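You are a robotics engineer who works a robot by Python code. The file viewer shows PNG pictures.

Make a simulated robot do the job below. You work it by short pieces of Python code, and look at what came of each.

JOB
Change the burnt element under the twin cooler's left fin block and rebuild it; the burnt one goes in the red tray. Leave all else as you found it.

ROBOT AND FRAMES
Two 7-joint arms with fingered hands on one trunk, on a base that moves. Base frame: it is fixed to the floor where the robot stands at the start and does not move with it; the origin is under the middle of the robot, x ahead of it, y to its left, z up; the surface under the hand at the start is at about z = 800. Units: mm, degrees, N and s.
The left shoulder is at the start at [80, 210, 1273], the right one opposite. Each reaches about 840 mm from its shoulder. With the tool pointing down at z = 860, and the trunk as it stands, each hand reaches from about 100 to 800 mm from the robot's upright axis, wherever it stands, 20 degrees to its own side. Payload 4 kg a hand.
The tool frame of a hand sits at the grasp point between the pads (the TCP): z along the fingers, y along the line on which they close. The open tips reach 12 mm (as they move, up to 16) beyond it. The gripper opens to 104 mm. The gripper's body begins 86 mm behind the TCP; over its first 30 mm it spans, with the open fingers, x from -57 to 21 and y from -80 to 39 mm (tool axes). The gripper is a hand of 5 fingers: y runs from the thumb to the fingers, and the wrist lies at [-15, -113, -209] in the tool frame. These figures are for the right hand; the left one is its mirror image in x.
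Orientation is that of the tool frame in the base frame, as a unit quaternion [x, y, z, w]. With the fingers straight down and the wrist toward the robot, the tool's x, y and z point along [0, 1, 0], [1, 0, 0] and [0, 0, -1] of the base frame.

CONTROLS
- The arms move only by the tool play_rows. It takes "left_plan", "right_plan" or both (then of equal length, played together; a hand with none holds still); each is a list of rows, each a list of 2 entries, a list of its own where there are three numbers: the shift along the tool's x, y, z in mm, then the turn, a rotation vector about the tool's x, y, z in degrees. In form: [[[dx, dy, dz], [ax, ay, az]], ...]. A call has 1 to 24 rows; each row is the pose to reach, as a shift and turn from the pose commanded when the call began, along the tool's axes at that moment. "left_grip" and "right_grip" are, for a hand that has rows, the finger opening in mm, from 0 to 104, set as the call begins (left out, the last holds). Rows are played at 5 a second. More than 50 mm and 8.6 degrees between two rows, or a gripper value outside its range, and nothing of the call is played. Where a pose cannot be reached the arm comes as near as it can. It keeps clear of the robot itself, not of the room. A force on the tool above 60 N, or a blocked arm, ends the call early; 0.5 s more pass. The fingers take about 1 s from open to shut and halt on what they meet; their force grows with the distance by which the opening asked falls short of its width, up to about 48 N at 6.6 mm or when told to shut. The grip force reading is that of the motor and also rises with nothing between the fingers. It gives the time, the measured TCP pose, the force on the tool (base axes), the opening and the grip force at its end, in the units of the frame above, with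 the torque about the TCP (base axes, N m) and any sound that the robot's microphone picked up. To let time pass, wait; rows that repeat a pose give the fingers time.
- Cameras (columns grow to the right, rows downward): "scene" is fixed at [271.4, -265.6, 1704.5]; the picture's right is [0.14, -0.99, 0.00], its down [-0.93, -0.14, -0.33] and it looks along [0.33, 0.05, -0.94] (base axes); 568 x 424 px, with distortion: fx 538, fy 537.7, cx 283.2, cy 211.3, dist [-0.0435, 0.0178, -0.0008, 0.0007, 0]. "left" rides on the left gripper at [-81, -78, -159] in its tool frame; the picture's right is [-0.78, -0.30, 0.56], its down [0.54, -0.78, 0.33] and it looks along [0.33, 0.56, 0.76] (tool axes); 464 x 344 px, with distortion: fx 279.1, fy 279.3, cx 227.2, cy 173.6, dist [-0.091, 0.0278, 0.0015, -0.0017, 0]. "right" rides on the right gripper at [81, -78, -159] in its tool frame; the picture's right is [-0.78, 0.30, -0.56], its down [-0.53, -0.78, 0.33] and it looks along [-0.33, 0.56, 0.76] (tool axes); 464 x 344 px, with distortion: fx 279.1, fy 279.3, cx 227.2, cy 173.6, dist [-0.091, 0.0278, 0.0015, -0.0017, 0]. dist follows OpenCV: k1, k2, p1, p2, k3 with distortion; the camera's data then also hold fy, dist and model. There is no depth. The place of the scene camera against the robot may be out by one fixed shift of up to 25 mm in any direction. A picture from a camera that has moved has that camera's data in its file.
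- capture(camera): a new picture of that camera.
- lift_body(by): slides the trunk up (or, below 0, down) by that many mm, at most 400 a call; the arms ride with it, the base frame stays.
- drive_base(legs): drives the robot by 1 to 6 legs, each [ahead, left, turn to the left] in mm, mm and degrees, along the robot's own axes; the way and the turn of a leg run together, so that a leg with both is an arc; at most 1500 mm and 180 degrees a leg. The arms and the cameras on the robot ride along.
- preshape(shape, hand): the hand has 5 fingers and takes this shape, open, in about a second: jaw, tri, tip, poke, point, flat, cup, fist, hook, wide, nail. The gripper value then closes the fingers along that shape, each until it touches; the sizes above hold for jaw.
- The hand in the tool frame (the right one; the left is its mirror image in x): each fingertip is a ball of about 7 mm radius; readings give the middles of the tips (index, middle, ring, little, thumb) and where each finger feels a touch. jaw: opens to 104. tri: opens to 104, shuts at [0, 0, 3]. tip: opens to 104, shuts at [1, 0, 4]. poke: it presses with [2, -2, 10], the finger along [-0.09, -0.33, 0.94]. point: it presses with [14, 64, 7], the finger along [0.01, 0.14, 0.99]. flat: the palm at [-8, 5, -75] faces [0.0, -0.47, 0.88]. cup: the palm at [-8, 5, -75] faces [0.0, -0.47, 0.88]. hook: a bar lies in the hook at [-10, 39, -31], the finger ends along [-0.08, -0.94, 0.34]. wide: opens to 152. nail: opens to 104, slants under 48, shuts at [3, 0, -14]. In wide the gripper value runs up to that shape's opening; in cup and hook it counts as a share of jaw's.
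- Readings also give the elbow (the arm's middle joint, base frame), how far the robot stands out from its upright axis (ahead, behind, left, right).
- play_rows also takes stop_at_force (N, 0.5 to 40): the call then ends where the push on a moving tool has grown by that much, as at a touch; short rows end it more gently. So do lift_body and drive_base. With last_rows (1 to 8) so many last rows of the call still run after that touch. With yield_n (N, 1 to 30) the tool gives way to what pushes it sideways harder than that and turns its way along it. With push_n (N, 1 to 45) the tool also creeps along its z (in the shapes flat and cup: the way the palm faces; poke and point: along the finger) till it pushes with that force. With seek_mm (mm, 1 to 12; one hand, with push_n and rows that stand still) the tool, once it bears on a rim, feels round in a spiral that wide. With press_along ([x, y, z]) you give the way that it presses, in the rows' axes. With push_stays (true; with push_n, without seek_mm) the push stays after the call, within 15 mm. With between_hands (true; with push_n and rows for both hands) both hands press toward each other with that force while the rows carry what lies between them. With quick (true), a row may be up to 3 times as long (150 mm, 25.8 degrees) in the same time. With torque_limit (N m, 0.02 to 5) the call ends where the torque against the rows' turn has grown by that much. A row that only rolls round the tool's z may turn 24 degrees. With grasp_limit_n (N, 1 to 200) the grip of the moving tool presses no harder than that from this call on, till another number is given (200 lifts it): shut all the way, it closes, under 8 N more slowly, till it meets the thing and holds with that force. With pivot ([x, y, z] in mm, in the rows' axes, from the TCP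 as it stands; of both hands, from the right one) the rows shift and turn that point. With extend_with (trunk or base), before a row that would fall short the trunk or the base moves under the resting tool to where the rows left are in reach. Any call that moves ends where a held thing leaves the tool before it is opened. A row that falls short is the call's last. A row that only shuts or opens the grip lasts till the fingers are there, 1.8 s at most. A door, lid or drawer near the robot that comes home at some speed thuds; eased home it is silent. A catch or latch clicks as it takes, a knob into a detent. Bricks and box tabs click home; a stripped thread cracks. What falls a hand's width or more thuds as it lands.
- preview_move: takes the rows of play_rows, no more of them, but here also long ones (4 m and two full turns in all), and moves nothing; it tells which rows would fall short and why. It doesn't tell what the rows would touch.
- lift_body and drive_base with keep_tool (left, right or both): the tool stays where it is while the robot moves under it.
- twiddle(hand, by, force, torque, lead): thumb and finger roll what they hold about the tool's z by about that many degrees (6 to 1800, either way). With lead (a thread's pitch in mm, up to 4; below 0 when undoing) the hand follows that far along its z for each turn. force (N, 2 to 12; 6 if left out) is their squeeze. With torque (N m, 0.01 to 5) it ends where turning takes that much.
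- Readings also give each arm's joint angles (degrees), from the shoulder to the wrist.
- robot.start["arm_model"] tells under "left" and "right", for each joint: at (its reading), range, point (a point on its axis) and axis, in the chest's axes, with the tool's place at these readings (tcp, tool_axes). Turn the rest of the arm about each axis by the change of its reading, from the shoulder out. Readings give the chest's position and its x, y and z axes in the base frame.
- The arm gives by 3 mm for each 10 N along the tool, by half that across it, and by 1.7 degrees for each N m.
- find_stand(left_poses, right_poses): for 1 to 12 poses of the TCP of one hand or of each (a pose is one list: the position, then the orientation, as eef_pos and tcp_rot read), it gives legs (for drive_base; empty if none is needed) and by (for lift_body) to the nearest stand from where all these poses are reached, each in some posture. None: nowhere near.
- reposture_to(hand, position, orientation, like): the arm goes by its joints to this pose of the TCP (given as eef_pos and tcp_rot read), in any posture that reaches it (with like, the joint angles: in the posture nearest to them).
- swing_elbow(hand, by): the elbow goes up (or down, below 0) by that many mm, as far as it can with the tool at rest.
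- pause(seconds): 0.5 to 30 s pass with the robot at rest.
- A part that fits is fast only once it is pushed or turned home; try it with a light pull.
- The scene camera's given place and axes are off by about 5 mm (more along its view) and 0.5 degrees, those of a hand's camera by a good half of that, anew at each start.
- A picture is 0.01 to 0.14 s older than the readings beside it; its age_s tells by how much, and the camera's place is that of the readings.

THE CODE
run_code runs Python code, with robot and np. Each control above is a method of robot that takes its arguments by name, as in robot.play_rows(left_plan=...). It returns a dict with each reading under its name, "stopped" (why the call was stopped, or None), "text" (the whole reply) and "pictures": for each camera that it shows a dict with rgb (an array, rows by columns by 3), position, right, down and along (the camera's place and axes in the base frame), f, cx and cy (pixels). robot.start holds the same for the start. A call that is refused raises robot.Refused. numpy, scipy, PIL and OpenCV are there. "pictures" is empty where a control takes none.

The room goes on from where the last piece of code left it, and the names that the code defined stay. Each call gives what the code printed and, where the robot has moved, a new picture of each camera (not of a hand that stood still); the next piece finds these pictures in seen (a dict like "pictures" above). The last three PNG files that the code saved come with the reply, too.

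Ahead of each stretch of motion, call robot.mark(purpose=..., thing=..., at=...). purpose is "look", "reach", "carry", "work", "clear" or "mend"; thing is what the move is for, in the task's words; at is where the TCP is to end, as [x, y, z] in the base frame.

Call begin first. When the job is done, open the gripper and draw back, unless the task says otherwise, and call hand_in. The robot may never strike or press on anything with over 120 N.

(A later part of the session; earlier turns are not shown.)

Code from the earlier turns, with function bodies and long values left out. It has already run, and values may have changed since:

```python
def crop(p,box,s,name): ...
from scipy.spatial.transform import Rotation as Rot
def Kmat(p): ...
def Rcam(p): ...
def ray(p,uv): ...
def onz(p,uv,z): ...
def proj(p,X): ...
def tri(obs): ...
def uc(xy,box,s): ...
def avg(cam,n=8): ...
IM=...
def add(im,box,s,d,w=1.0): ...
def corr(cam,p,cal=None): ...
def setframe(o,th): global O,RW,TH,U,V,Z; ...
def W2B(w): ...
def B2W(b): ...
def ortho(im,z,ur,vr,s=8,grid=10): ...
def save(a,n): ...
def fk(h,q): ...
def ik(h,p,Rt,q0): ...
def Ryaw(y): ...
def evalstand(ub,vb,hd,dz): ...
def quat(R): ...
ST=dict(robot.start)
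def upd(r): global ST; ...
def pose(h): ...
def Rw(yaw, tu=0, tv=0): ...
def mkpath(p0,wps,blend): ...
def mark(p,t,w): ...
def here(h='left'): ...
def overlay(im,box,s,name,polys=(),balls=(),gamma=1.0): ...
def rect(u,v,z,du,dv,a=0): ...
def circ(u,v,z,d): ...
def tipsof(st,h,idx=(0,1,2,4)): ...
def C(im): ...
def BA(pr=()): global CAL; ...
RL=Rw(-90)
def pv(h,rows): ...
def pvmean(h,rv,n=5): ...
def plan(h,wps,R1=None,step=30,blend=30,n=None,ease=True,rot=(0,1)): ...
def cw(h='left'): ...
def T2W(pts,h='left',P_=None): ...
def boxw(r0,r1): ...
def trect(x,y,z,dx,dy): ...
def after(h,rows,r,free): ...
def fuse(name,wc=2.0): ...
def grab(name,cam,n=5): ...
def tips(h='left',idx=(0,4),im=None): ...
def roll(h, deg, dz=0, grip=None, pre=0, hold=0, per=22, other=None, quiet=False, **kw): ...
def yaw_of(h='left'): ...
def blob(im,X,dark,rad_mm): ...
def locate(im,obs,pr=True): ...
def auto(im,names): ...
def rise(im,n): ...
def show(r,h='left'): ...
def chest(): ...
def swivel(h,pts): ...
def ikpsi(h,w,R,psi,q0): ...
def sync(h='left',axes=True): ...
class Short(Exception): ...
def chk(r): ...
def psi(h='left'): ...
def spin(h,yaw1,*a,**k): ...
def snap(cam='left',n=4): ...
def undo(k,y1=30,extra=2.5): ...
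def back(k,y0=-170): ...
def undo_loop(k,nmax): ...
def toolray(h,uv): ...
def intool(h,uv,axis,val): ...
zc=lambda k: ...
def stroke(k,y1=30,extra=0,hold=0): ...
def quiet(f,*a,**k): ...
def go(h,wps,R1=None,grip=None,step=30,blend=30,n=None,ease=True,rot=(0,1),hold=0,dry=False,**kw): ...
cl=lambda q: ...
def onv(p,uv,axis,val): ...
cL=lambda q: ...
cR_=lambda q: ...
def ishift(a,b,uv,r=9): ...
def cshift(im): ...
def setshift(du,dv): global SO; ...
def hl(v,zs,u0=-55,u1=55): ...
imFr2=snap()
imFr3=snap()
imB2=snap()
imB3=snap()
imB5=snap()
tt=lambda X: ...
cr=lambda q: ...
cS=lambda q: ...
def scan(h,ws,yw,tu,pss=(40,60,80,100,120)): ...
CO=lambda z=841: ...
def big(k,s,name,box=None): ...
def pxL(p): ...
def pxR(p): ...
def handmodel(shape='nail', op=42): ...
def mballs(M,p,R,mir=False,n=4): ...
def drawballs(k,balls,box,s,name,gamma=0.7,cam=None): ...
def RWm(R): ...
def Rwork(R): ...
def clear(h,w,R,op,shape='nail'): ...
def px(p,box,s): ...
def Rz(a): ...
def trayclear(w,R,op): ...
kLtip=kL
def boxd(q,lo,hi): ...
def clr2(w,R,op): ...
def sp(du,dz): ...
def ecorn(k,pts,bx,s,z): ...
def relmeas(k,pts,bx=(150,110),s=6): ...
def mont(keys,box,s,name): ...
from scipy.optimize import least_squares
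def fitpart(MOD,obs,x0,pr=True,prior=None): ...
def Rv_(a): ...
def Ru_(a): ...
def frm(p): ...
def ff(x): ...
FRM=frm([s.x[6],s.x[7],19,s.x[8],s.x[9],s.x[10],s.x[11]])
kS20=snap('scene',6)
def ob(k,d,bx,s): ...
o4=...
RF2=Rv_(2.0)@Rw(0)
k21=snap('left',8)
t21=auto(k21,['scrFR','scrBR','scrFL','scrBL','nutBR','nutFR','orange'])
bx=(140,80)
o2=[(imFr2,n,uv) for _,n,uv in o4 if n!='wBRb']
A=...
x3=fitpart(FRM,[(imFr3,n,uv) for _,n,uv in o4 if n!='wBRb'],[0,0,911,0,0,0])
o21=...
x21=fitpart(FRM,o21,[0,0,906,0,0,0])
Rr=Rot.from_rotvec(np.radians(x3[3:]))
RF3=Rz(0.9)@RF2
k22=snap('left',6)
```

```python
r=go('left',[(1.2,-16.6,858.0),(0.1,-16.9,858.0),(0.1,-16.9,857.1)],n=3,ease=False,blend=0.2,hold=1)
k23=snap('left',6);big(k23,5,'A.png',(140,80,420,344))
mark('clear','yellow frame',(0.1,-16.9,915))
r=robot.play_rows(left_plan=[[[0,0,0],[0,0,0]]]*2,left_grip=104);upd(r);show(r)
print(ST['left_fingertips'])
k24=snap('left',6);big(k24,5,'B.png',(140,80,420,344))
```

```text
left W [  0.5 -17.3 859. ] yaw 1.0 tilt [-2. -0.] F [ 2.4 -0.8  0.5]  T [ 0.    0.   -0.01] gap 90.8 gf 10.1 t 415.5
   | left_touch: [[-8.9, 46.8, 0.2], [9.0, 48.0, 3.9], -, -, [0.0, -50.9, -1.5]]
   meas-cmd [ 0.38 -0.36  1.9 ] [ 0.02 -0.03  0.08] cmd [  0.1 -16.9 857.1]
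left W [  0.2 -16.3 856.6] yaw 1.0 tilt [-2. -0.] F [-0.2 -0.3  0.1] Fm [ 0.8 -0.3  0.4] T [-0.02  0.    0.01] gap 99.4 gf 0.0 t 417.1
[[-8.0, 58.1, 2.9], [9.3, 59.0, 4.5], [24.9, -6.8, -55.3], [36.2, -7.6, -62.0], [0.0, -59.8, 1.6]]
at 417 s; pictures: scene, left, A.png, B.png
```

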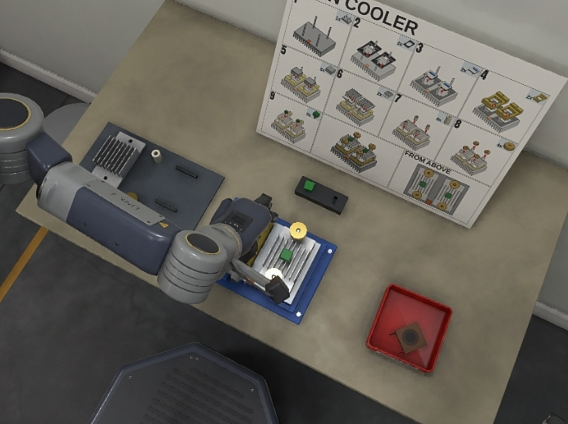

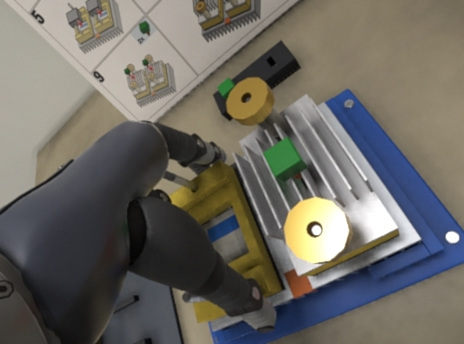

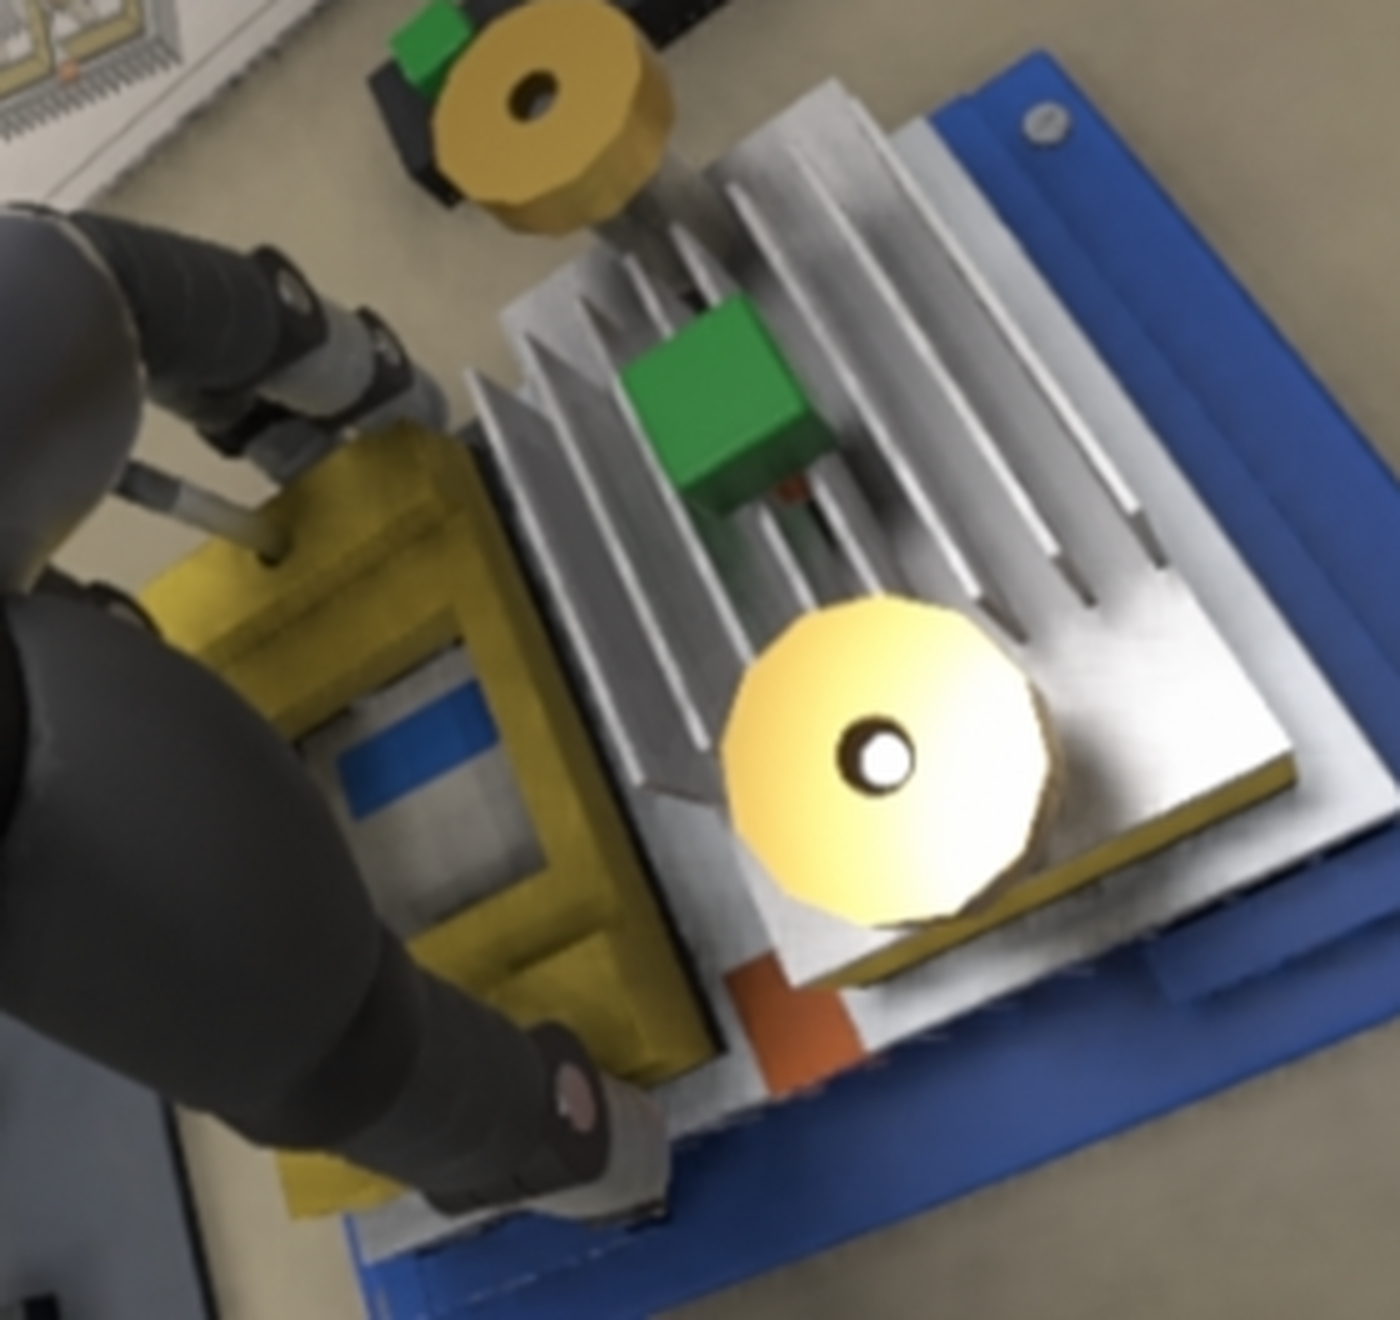

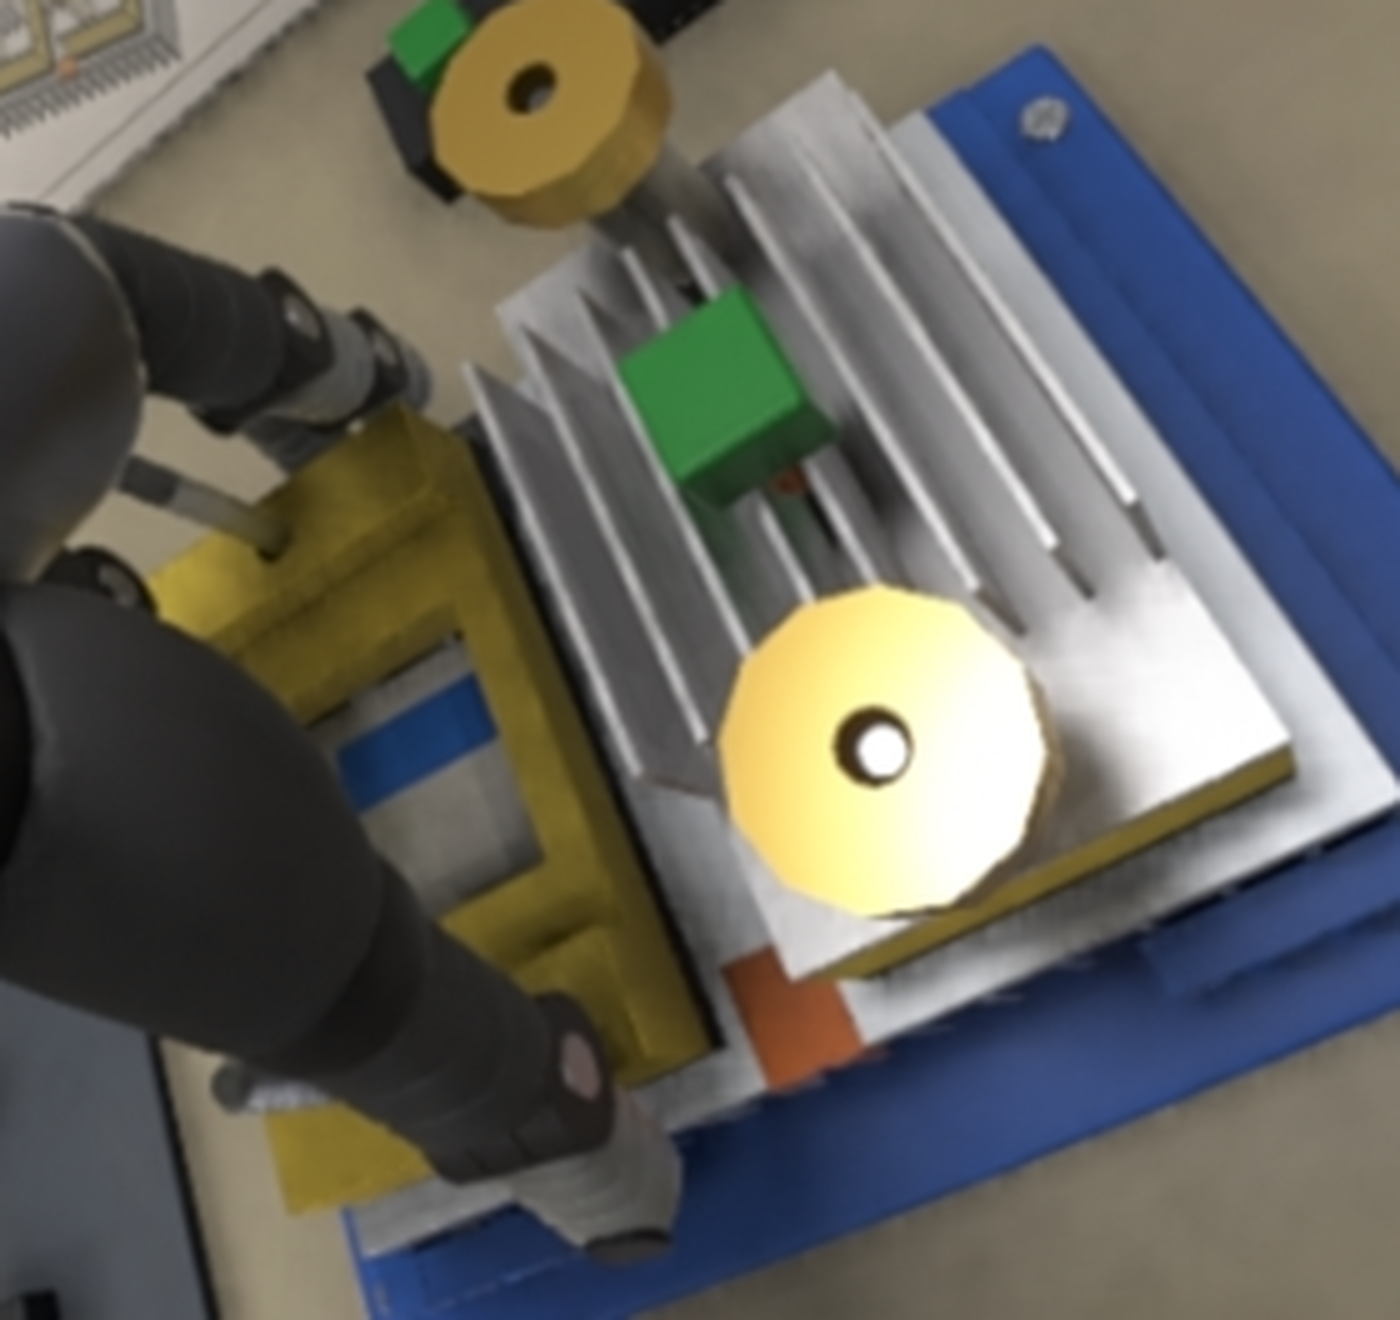

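```python
sync('left')
r=go('left',[(0.1,-16.9,925)],n=5)
k25=snap('left',8);big(k25,8,'A.png',(205,175,335,320))
mark('reach','metal block',(-55,220,835.6))
ok=go('left',[(-10,60,935),(-55,220,925),(-55,220,870)],R1=RL,n=20,ease=False,rot=(0,0.7),dry=True);print(ok)
```

```text
sync left [  0.14 -16.89 857.  ] yaw 0.9 tilt [-2.01 -0.03] vs tracked [ 0.04  0.01 -0.1 ] vs meas [-0.02 -0.58  0.4 ]
left W [  0.2 -17.4 924.8] yaw 1.0 tilt [-2.   0.1] F [ 1.  -0.6  0.2]  T [ 0.01  0.03 -0.01] gap 99.3 gf 0.0 t 418.5
   meas-cmd [ 0.13 -0.55 -0.2 ] [ 0.18 -0.01  0.09] cmd [  0.1 -16.9 925. ]
every row is in reach
left fingertips at the last pose, as now bent (base frame): [[513.0, 11.0, 867.0], [529.0, 5.0, 866.0], [565.0, 62.0, 925.0], [576.0, 60.0, 932.0], [558.0, 121.0, 869.0]]
True
at 418 s; pictures: scene, left, A.png
```

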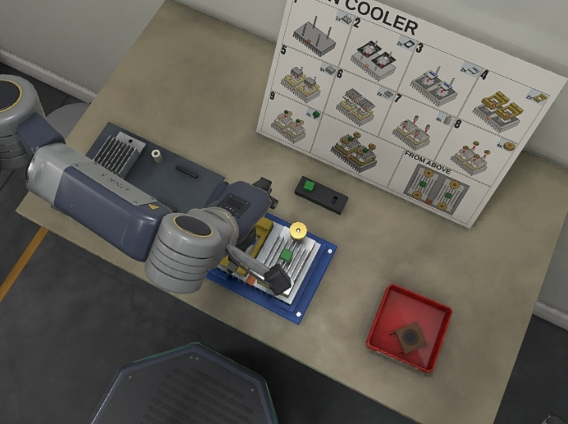

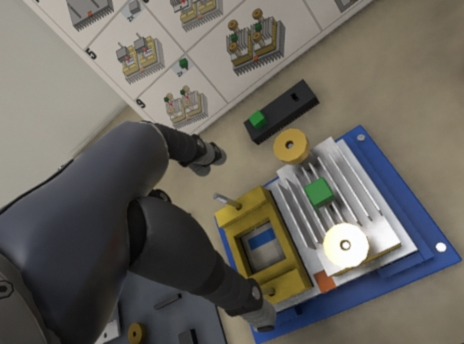

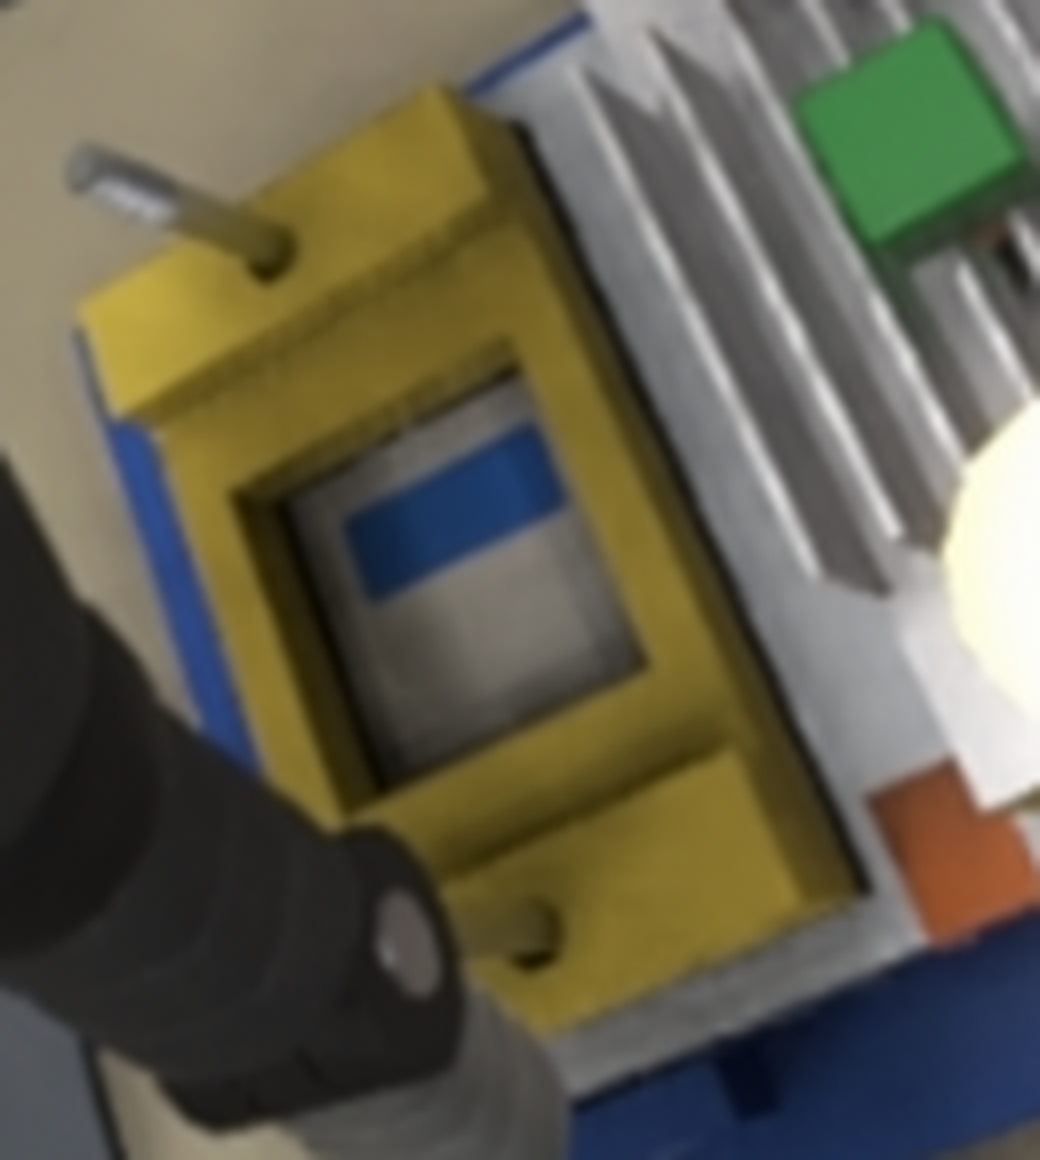

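```python
t25=auto(k25,['scrFR','scrBR','nutBR','nutFR','orange'])
o25=ob(k25,{'BR':(441,85),'BL':(76,308),'BLi':(117,418),'BRi':(488,197),'wBL':(230,495),'wBR':(507,333),'wFR':(649,668),'wFL':(345,818),'FRi':(731,748),'FR':(803,912),'FRb':(860,892),'hB':(270,253),'hF':(533,934)},(205,175),8)
x25=fitpart(FRM,o25,[0,0,840.5,0,0,0]);x25p=fitpart(FRM,o25,[0,0,840.5,0,0,0],prior=[5,5,.2,.1,.1,5])
print(relmeas(k25,{'sB':((88,167),901),'gFR':((873,891),840.6)},(205,175),8))
r=robot.preshape(shape='tip',hand='left');upd(r)
r=go('left',[(-10,60,935),(-55,220,925),(-55,220,865)],R1=RL,grip=50,n=20,ease=False,rot=(0,0.7))
psi('left');sync('left')
k26=snap('left',8);big(k26,6,'A.png',(170,130,370,330));kS26=snap('scene',8);big(kS26,12,'S.png',(205,195,305,295))
```

```text
4 features
L_106 located TCP [  0.01 -17.68 925.87] shift [ 0.   -0.08  0.82] res [ 0.3  0.3  0.4 -0.2 -0.2  0.1 -0.4 -0.4]
pose [  0.7    1.01 839.13  -0.57  -1.04  -0.22] res [-0.5 -0.4  0.1 -0.1 -0.4  0.2  0.  -0.1  0.1 -0.3 -0.1  0.4  0.2  0.1  0.1 -0.1  0.4  0.4 -0.2 -0.7 -0.   0.6  0.3  0.4 -0.1 -0.3]
pose [  0.12   0.68 840.41  -0.03  -0.01   0.05] res [-0.3 -0.5  0.  -0.1 -0.6  0.2  0.2 -0.3 -0.1 -0.2  0.   0.3  0.2  0.  -0.2  0.2  0.4  0.2 -0.1 -0.9  0.1  0.9  0.4  0.3 -0.3 -0.2  0.   0.  -0.1 -0.1 -0.   0. ]
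{'sB': array([ 40.63964304,  -1.40204499, 901.        ]), 'gFR': array([-48.71970841, -29.14350147, 840.6       ])}
left W [-54.9 222.  865.7] yaw -90.0 tilt [-0.2 -0.2] F [ 0.6 -0.8 -0.1]  T [-0.01  0.01 -0.01] gap 50.2 gf 0.1 t 423.9
   meas-cmd [0.06 1.98 0.7 ] [-0.15  0.21  0.01] cmd [-55. 220. 865.]
   psi 82 [77.8, 72.1, -101.8, 103.7, 104.7, -67.7, -70.4] elbow [-294.  496. 1105.] chest z 1191.0
sync left [-54.93 220.06 865.  ] yaw -90.0 tilt [0. 0.] vs tracked [0.07 0.06 0.  ] vs meas [ 0.01 -1.92 -0.7 ]
at 424 s; pictures: scene, left, A.png, S.png
```

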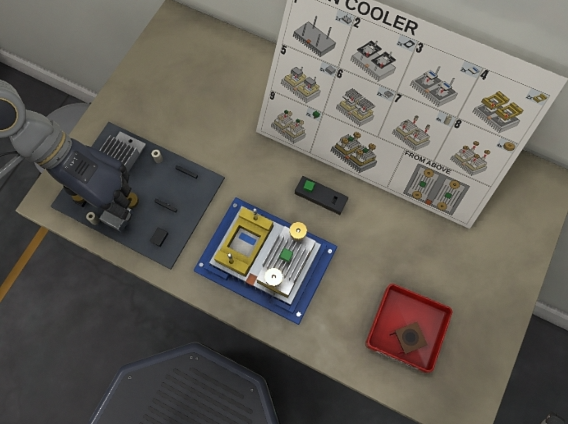

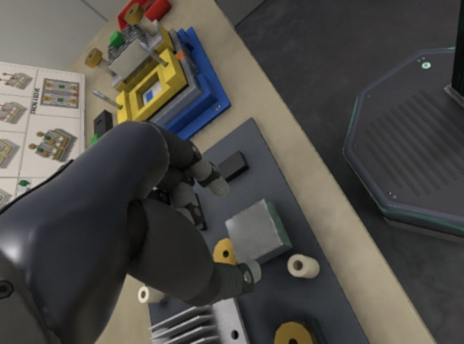

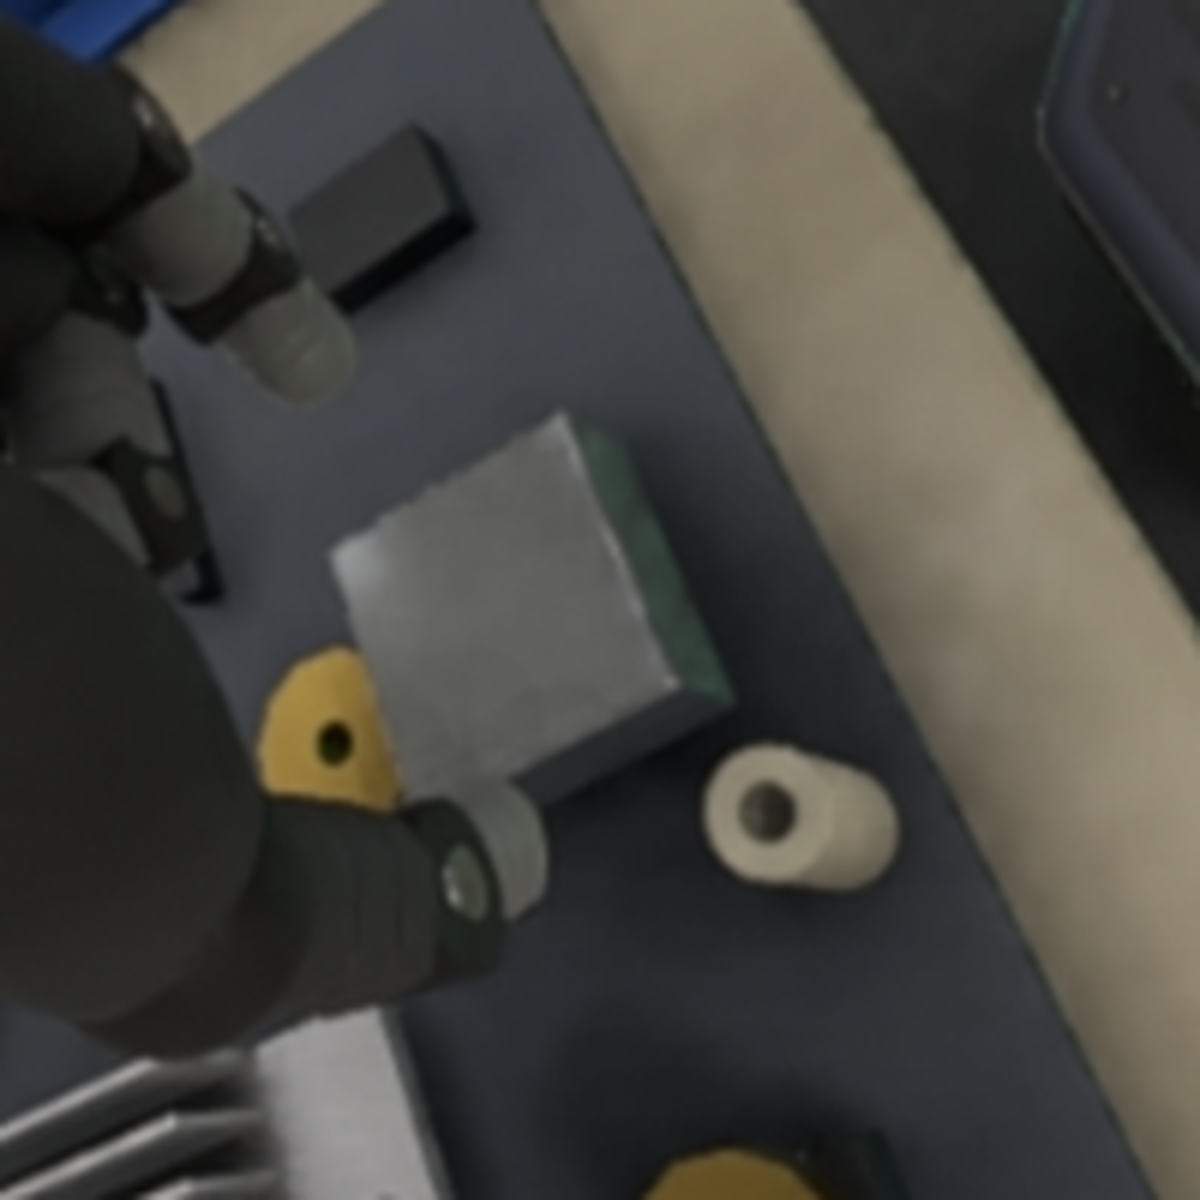

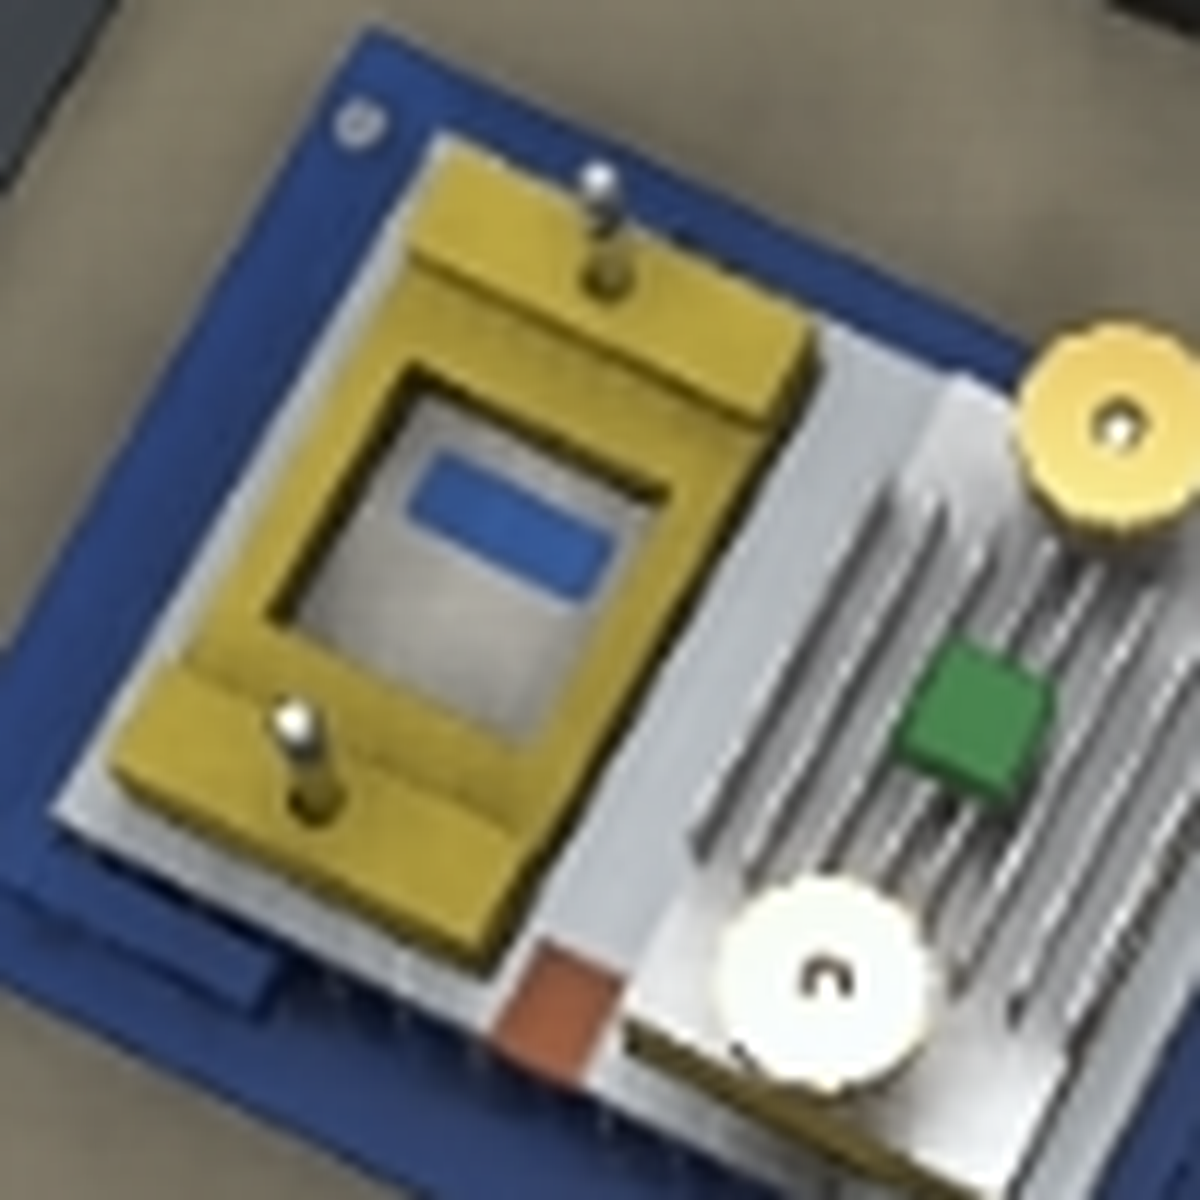

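```python
t26=auto(k26,['scrFL'])
big(kS20,18,'S.png',(85,190,145,245))
mont([imB2,imB3],(170,130,340,330),4.2,'A.png');mont([imB5],(170,130,340,330),4.2,'B.png')
for k in(imB2,imB3,imB5): print(k,np.round(B2W(IM[k][2][0]),1))
```

```text
1 features
L_107 located TCP [-55.48 221.41 865.24] shift [-0.53  0.46 -0.63] res [0.1 0. ]
L_59 [  2.3   0.5 859. ]
L_60 [ -0.4  -1.3 871.5]
L_61 [-55.5 221.6 836.1]
at 424 s; pictures: S.png, A.png, B.png
```

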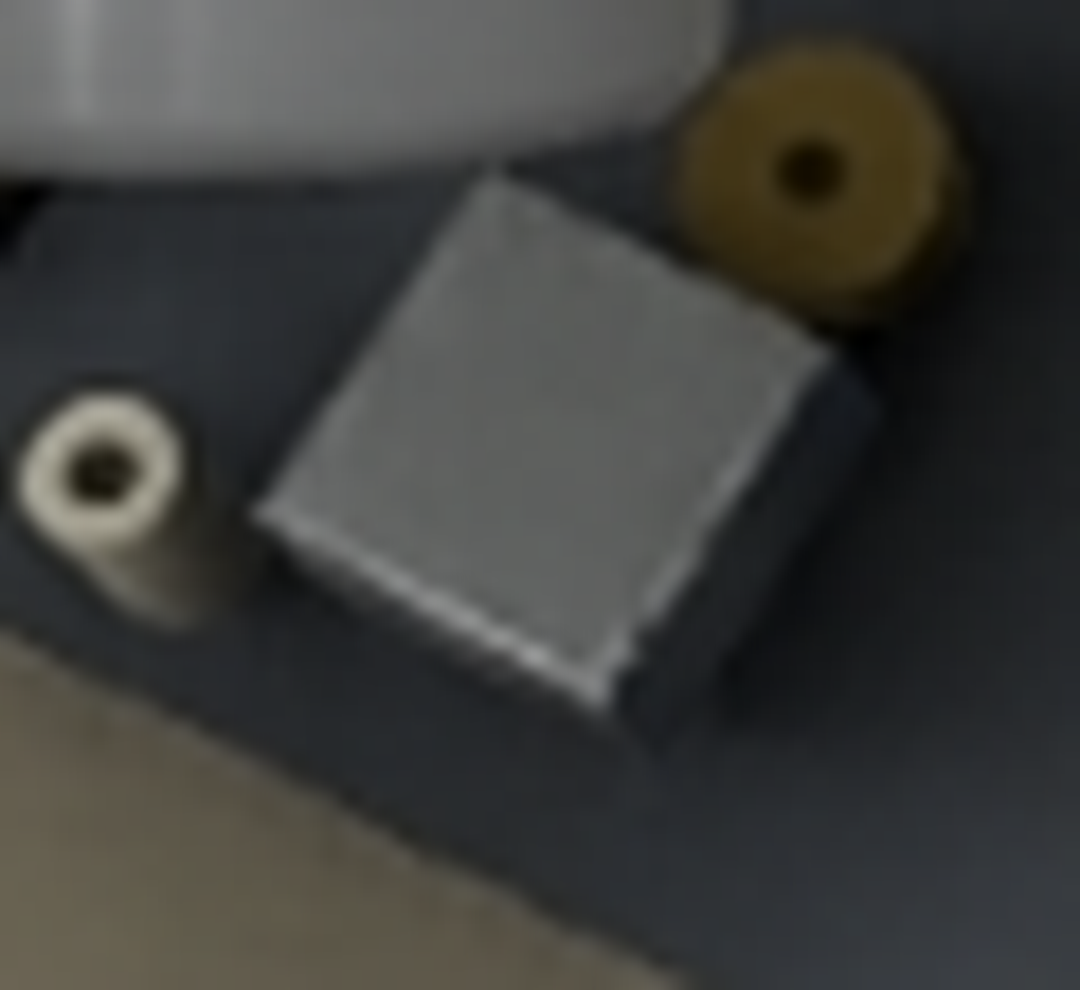

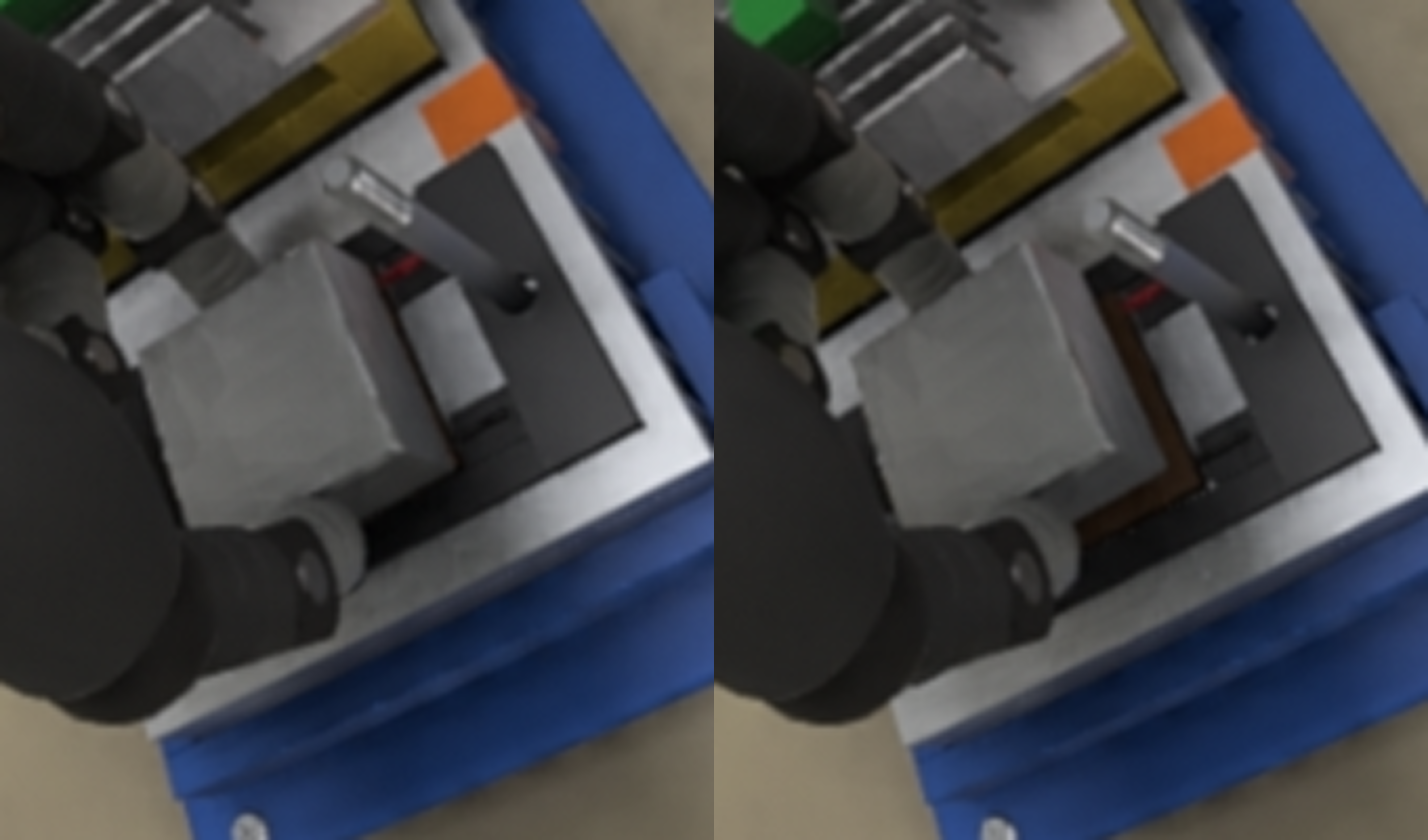

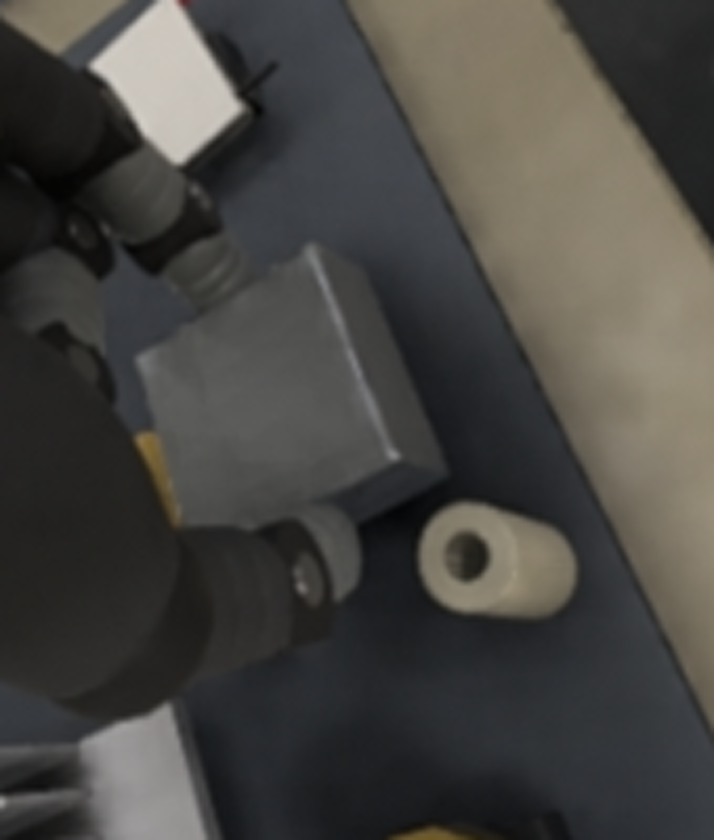

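```python
oB=ob(k26,{'FR':(565,410),'BR':(329,554),'FL':(680,685),'FLb':(738,702),'FRb':(619,434)},(170,130),6)+ob(kS20,{'BL':(491,168),'BR':(835,352),'FR':(602,712),'FL':(252,516)},(85,190),18)+ob(kLtip,{'BR':(698,834),'FR':(956,686)},(140,110),7)
def blk(a,h): return {'FR':(-a,-a,0),'BR':(a,-a,0),'FL':(-a,a,0),'BL':(a,a,0),'FLb':(-a,a,-h),'FRb':(-a,-a,-h)}
def fb(x):
    M=blk(x[4],x[5]);return np.concatenate([proj(C(k),W2B(x[:3]+Rz(x[3])@np.array(M[n])))[0]-uv for k,n,uv in oB])
s=least_squares(fb,[-55,222,836,0,20,19],loss='soft_l1');print(np.round(s.x,2),np.round(s.fun,1))
BLK=blk(s.x[4],s.x[5]);xB=s.x
```

```text
[-55.22 221.22 834.32  -0.12  19.8   16.92] [-0.5 -0.1 -0.3 -0.1  0.5  0.1 -0.3  0.2 -0.3  1.3 -0.3  0.1 -0.  -0.1  0.3 -0.5  0.2  0.2  0.6 -0.3  0.6 -1. ]
at 424 s; pictures: none, as the robot has not moved
```

```python
r=go('left',[(-54.9,219.4,834.0)],n=5)
k27=snap('left',4)
mark('work','metal block: pinch',(-54.9,219.4,834))
r=robot.play_rows(left_plan=[[[0,0,0],[0,0,0]]]*3,left_grip=0,grasp_limit_n=10);upd(r);show(r)
k28=snap('left',6);mont([k28,imB2],(170,130,340,330),4.2,'A.png')
```

```text
left W [-55.5 218.3 834.7] yaw -90.0 tilt [-0.2 -0.2] F [-0.8  0.6  0.7]  T [0.01 0.03 0.01] gap 50.2 gf 0.0 t 425.2
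   meas-cmd [-0.59 -1.09  0.7 ] [-0.15  0.21  0.01] cmd [-54.9 219.4 834. ]
left W [-55.6 218.3 834.8] yaw -90.0 tilt [-0.2 -0.2] F [-0.9 -0.6  0. ] Fm [ 0.   0.1 -0. ] T [-0.03  0.01  0.01] gap 34.1 gf 10.2 t 427.1
   | left_touch: [[0.1, 19.1, 4.1], -, -, -, [-0.4, -21.2, 4.1]]
at 427 s; pictures: scene, left, A.png
```

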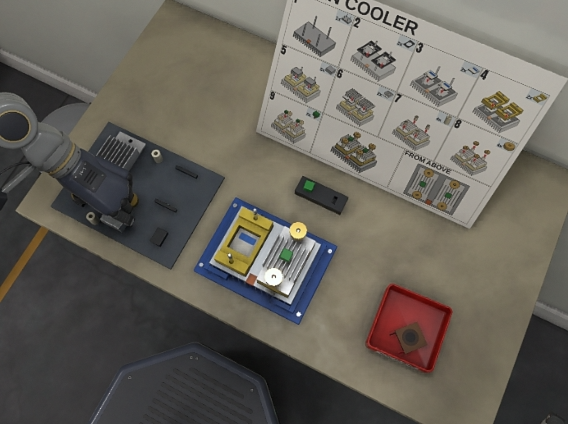

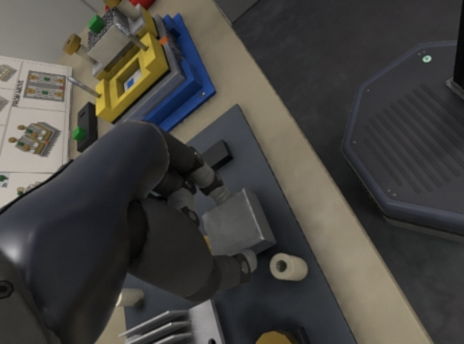

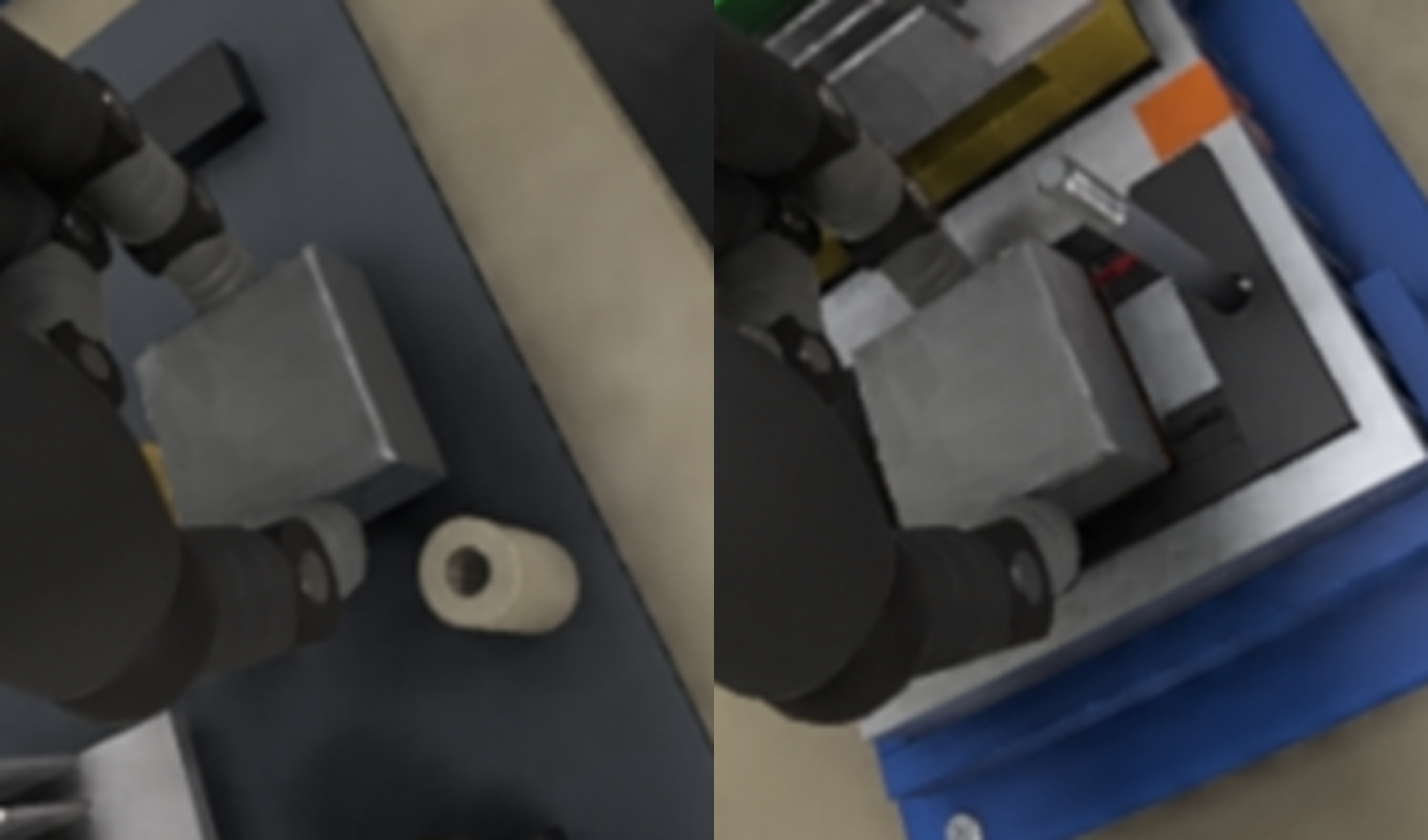

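```python
sync('left');w=cw('left')
mark('carry','metal block',(0,0,863))
r=go('left',[(w[0],w[1],875),(-25,140,915),(0.1,30,915),(0.1,-0.3,895),(0.1,-0.3,876)],n=15,blend=20)
sync('left')
k29=snap('left',8);big(k29,6,'A.png',(165,120,365,320));kS29=snap('scene',8);big(kS29,12,'S.png',(205,195,305,295))
```

```text
sync left [-54.86 219.32 834.  ] yaw -89.98 tilt [0. 0.] vs tracked [ 0.04 -0.08  0.  ] vs meas [ 0.72  1.04 -0.8 ]
left W [ -0.9  -0.4 875.9] yaw -90.0 tilt [-0.3 -0.1] F [ 0.5  0.1 -0.9]  T [-0.03 -0.   -0.01] gap 34.1 gf 10.1 t 430.6
   | left_touch: [[-0.8, 19.0, 3.4], -, -, -, [0.0, -21.2, 2.9]]
   meas-cmd [-0.98 -0.11 -0.1 ] [-0.06  0.34 -0.01] cmd [  0.1  -0.3 876. ]
sync left [ -0.06  -0.34 876.  ] yaw -89.97 tilt [0. 0.] vs tracked [-0.16 -0.04  0.  ] vs meas [0.82 0.07 0.1 ]
at 431 s; pictures: scene, left, A.png, S.png
```

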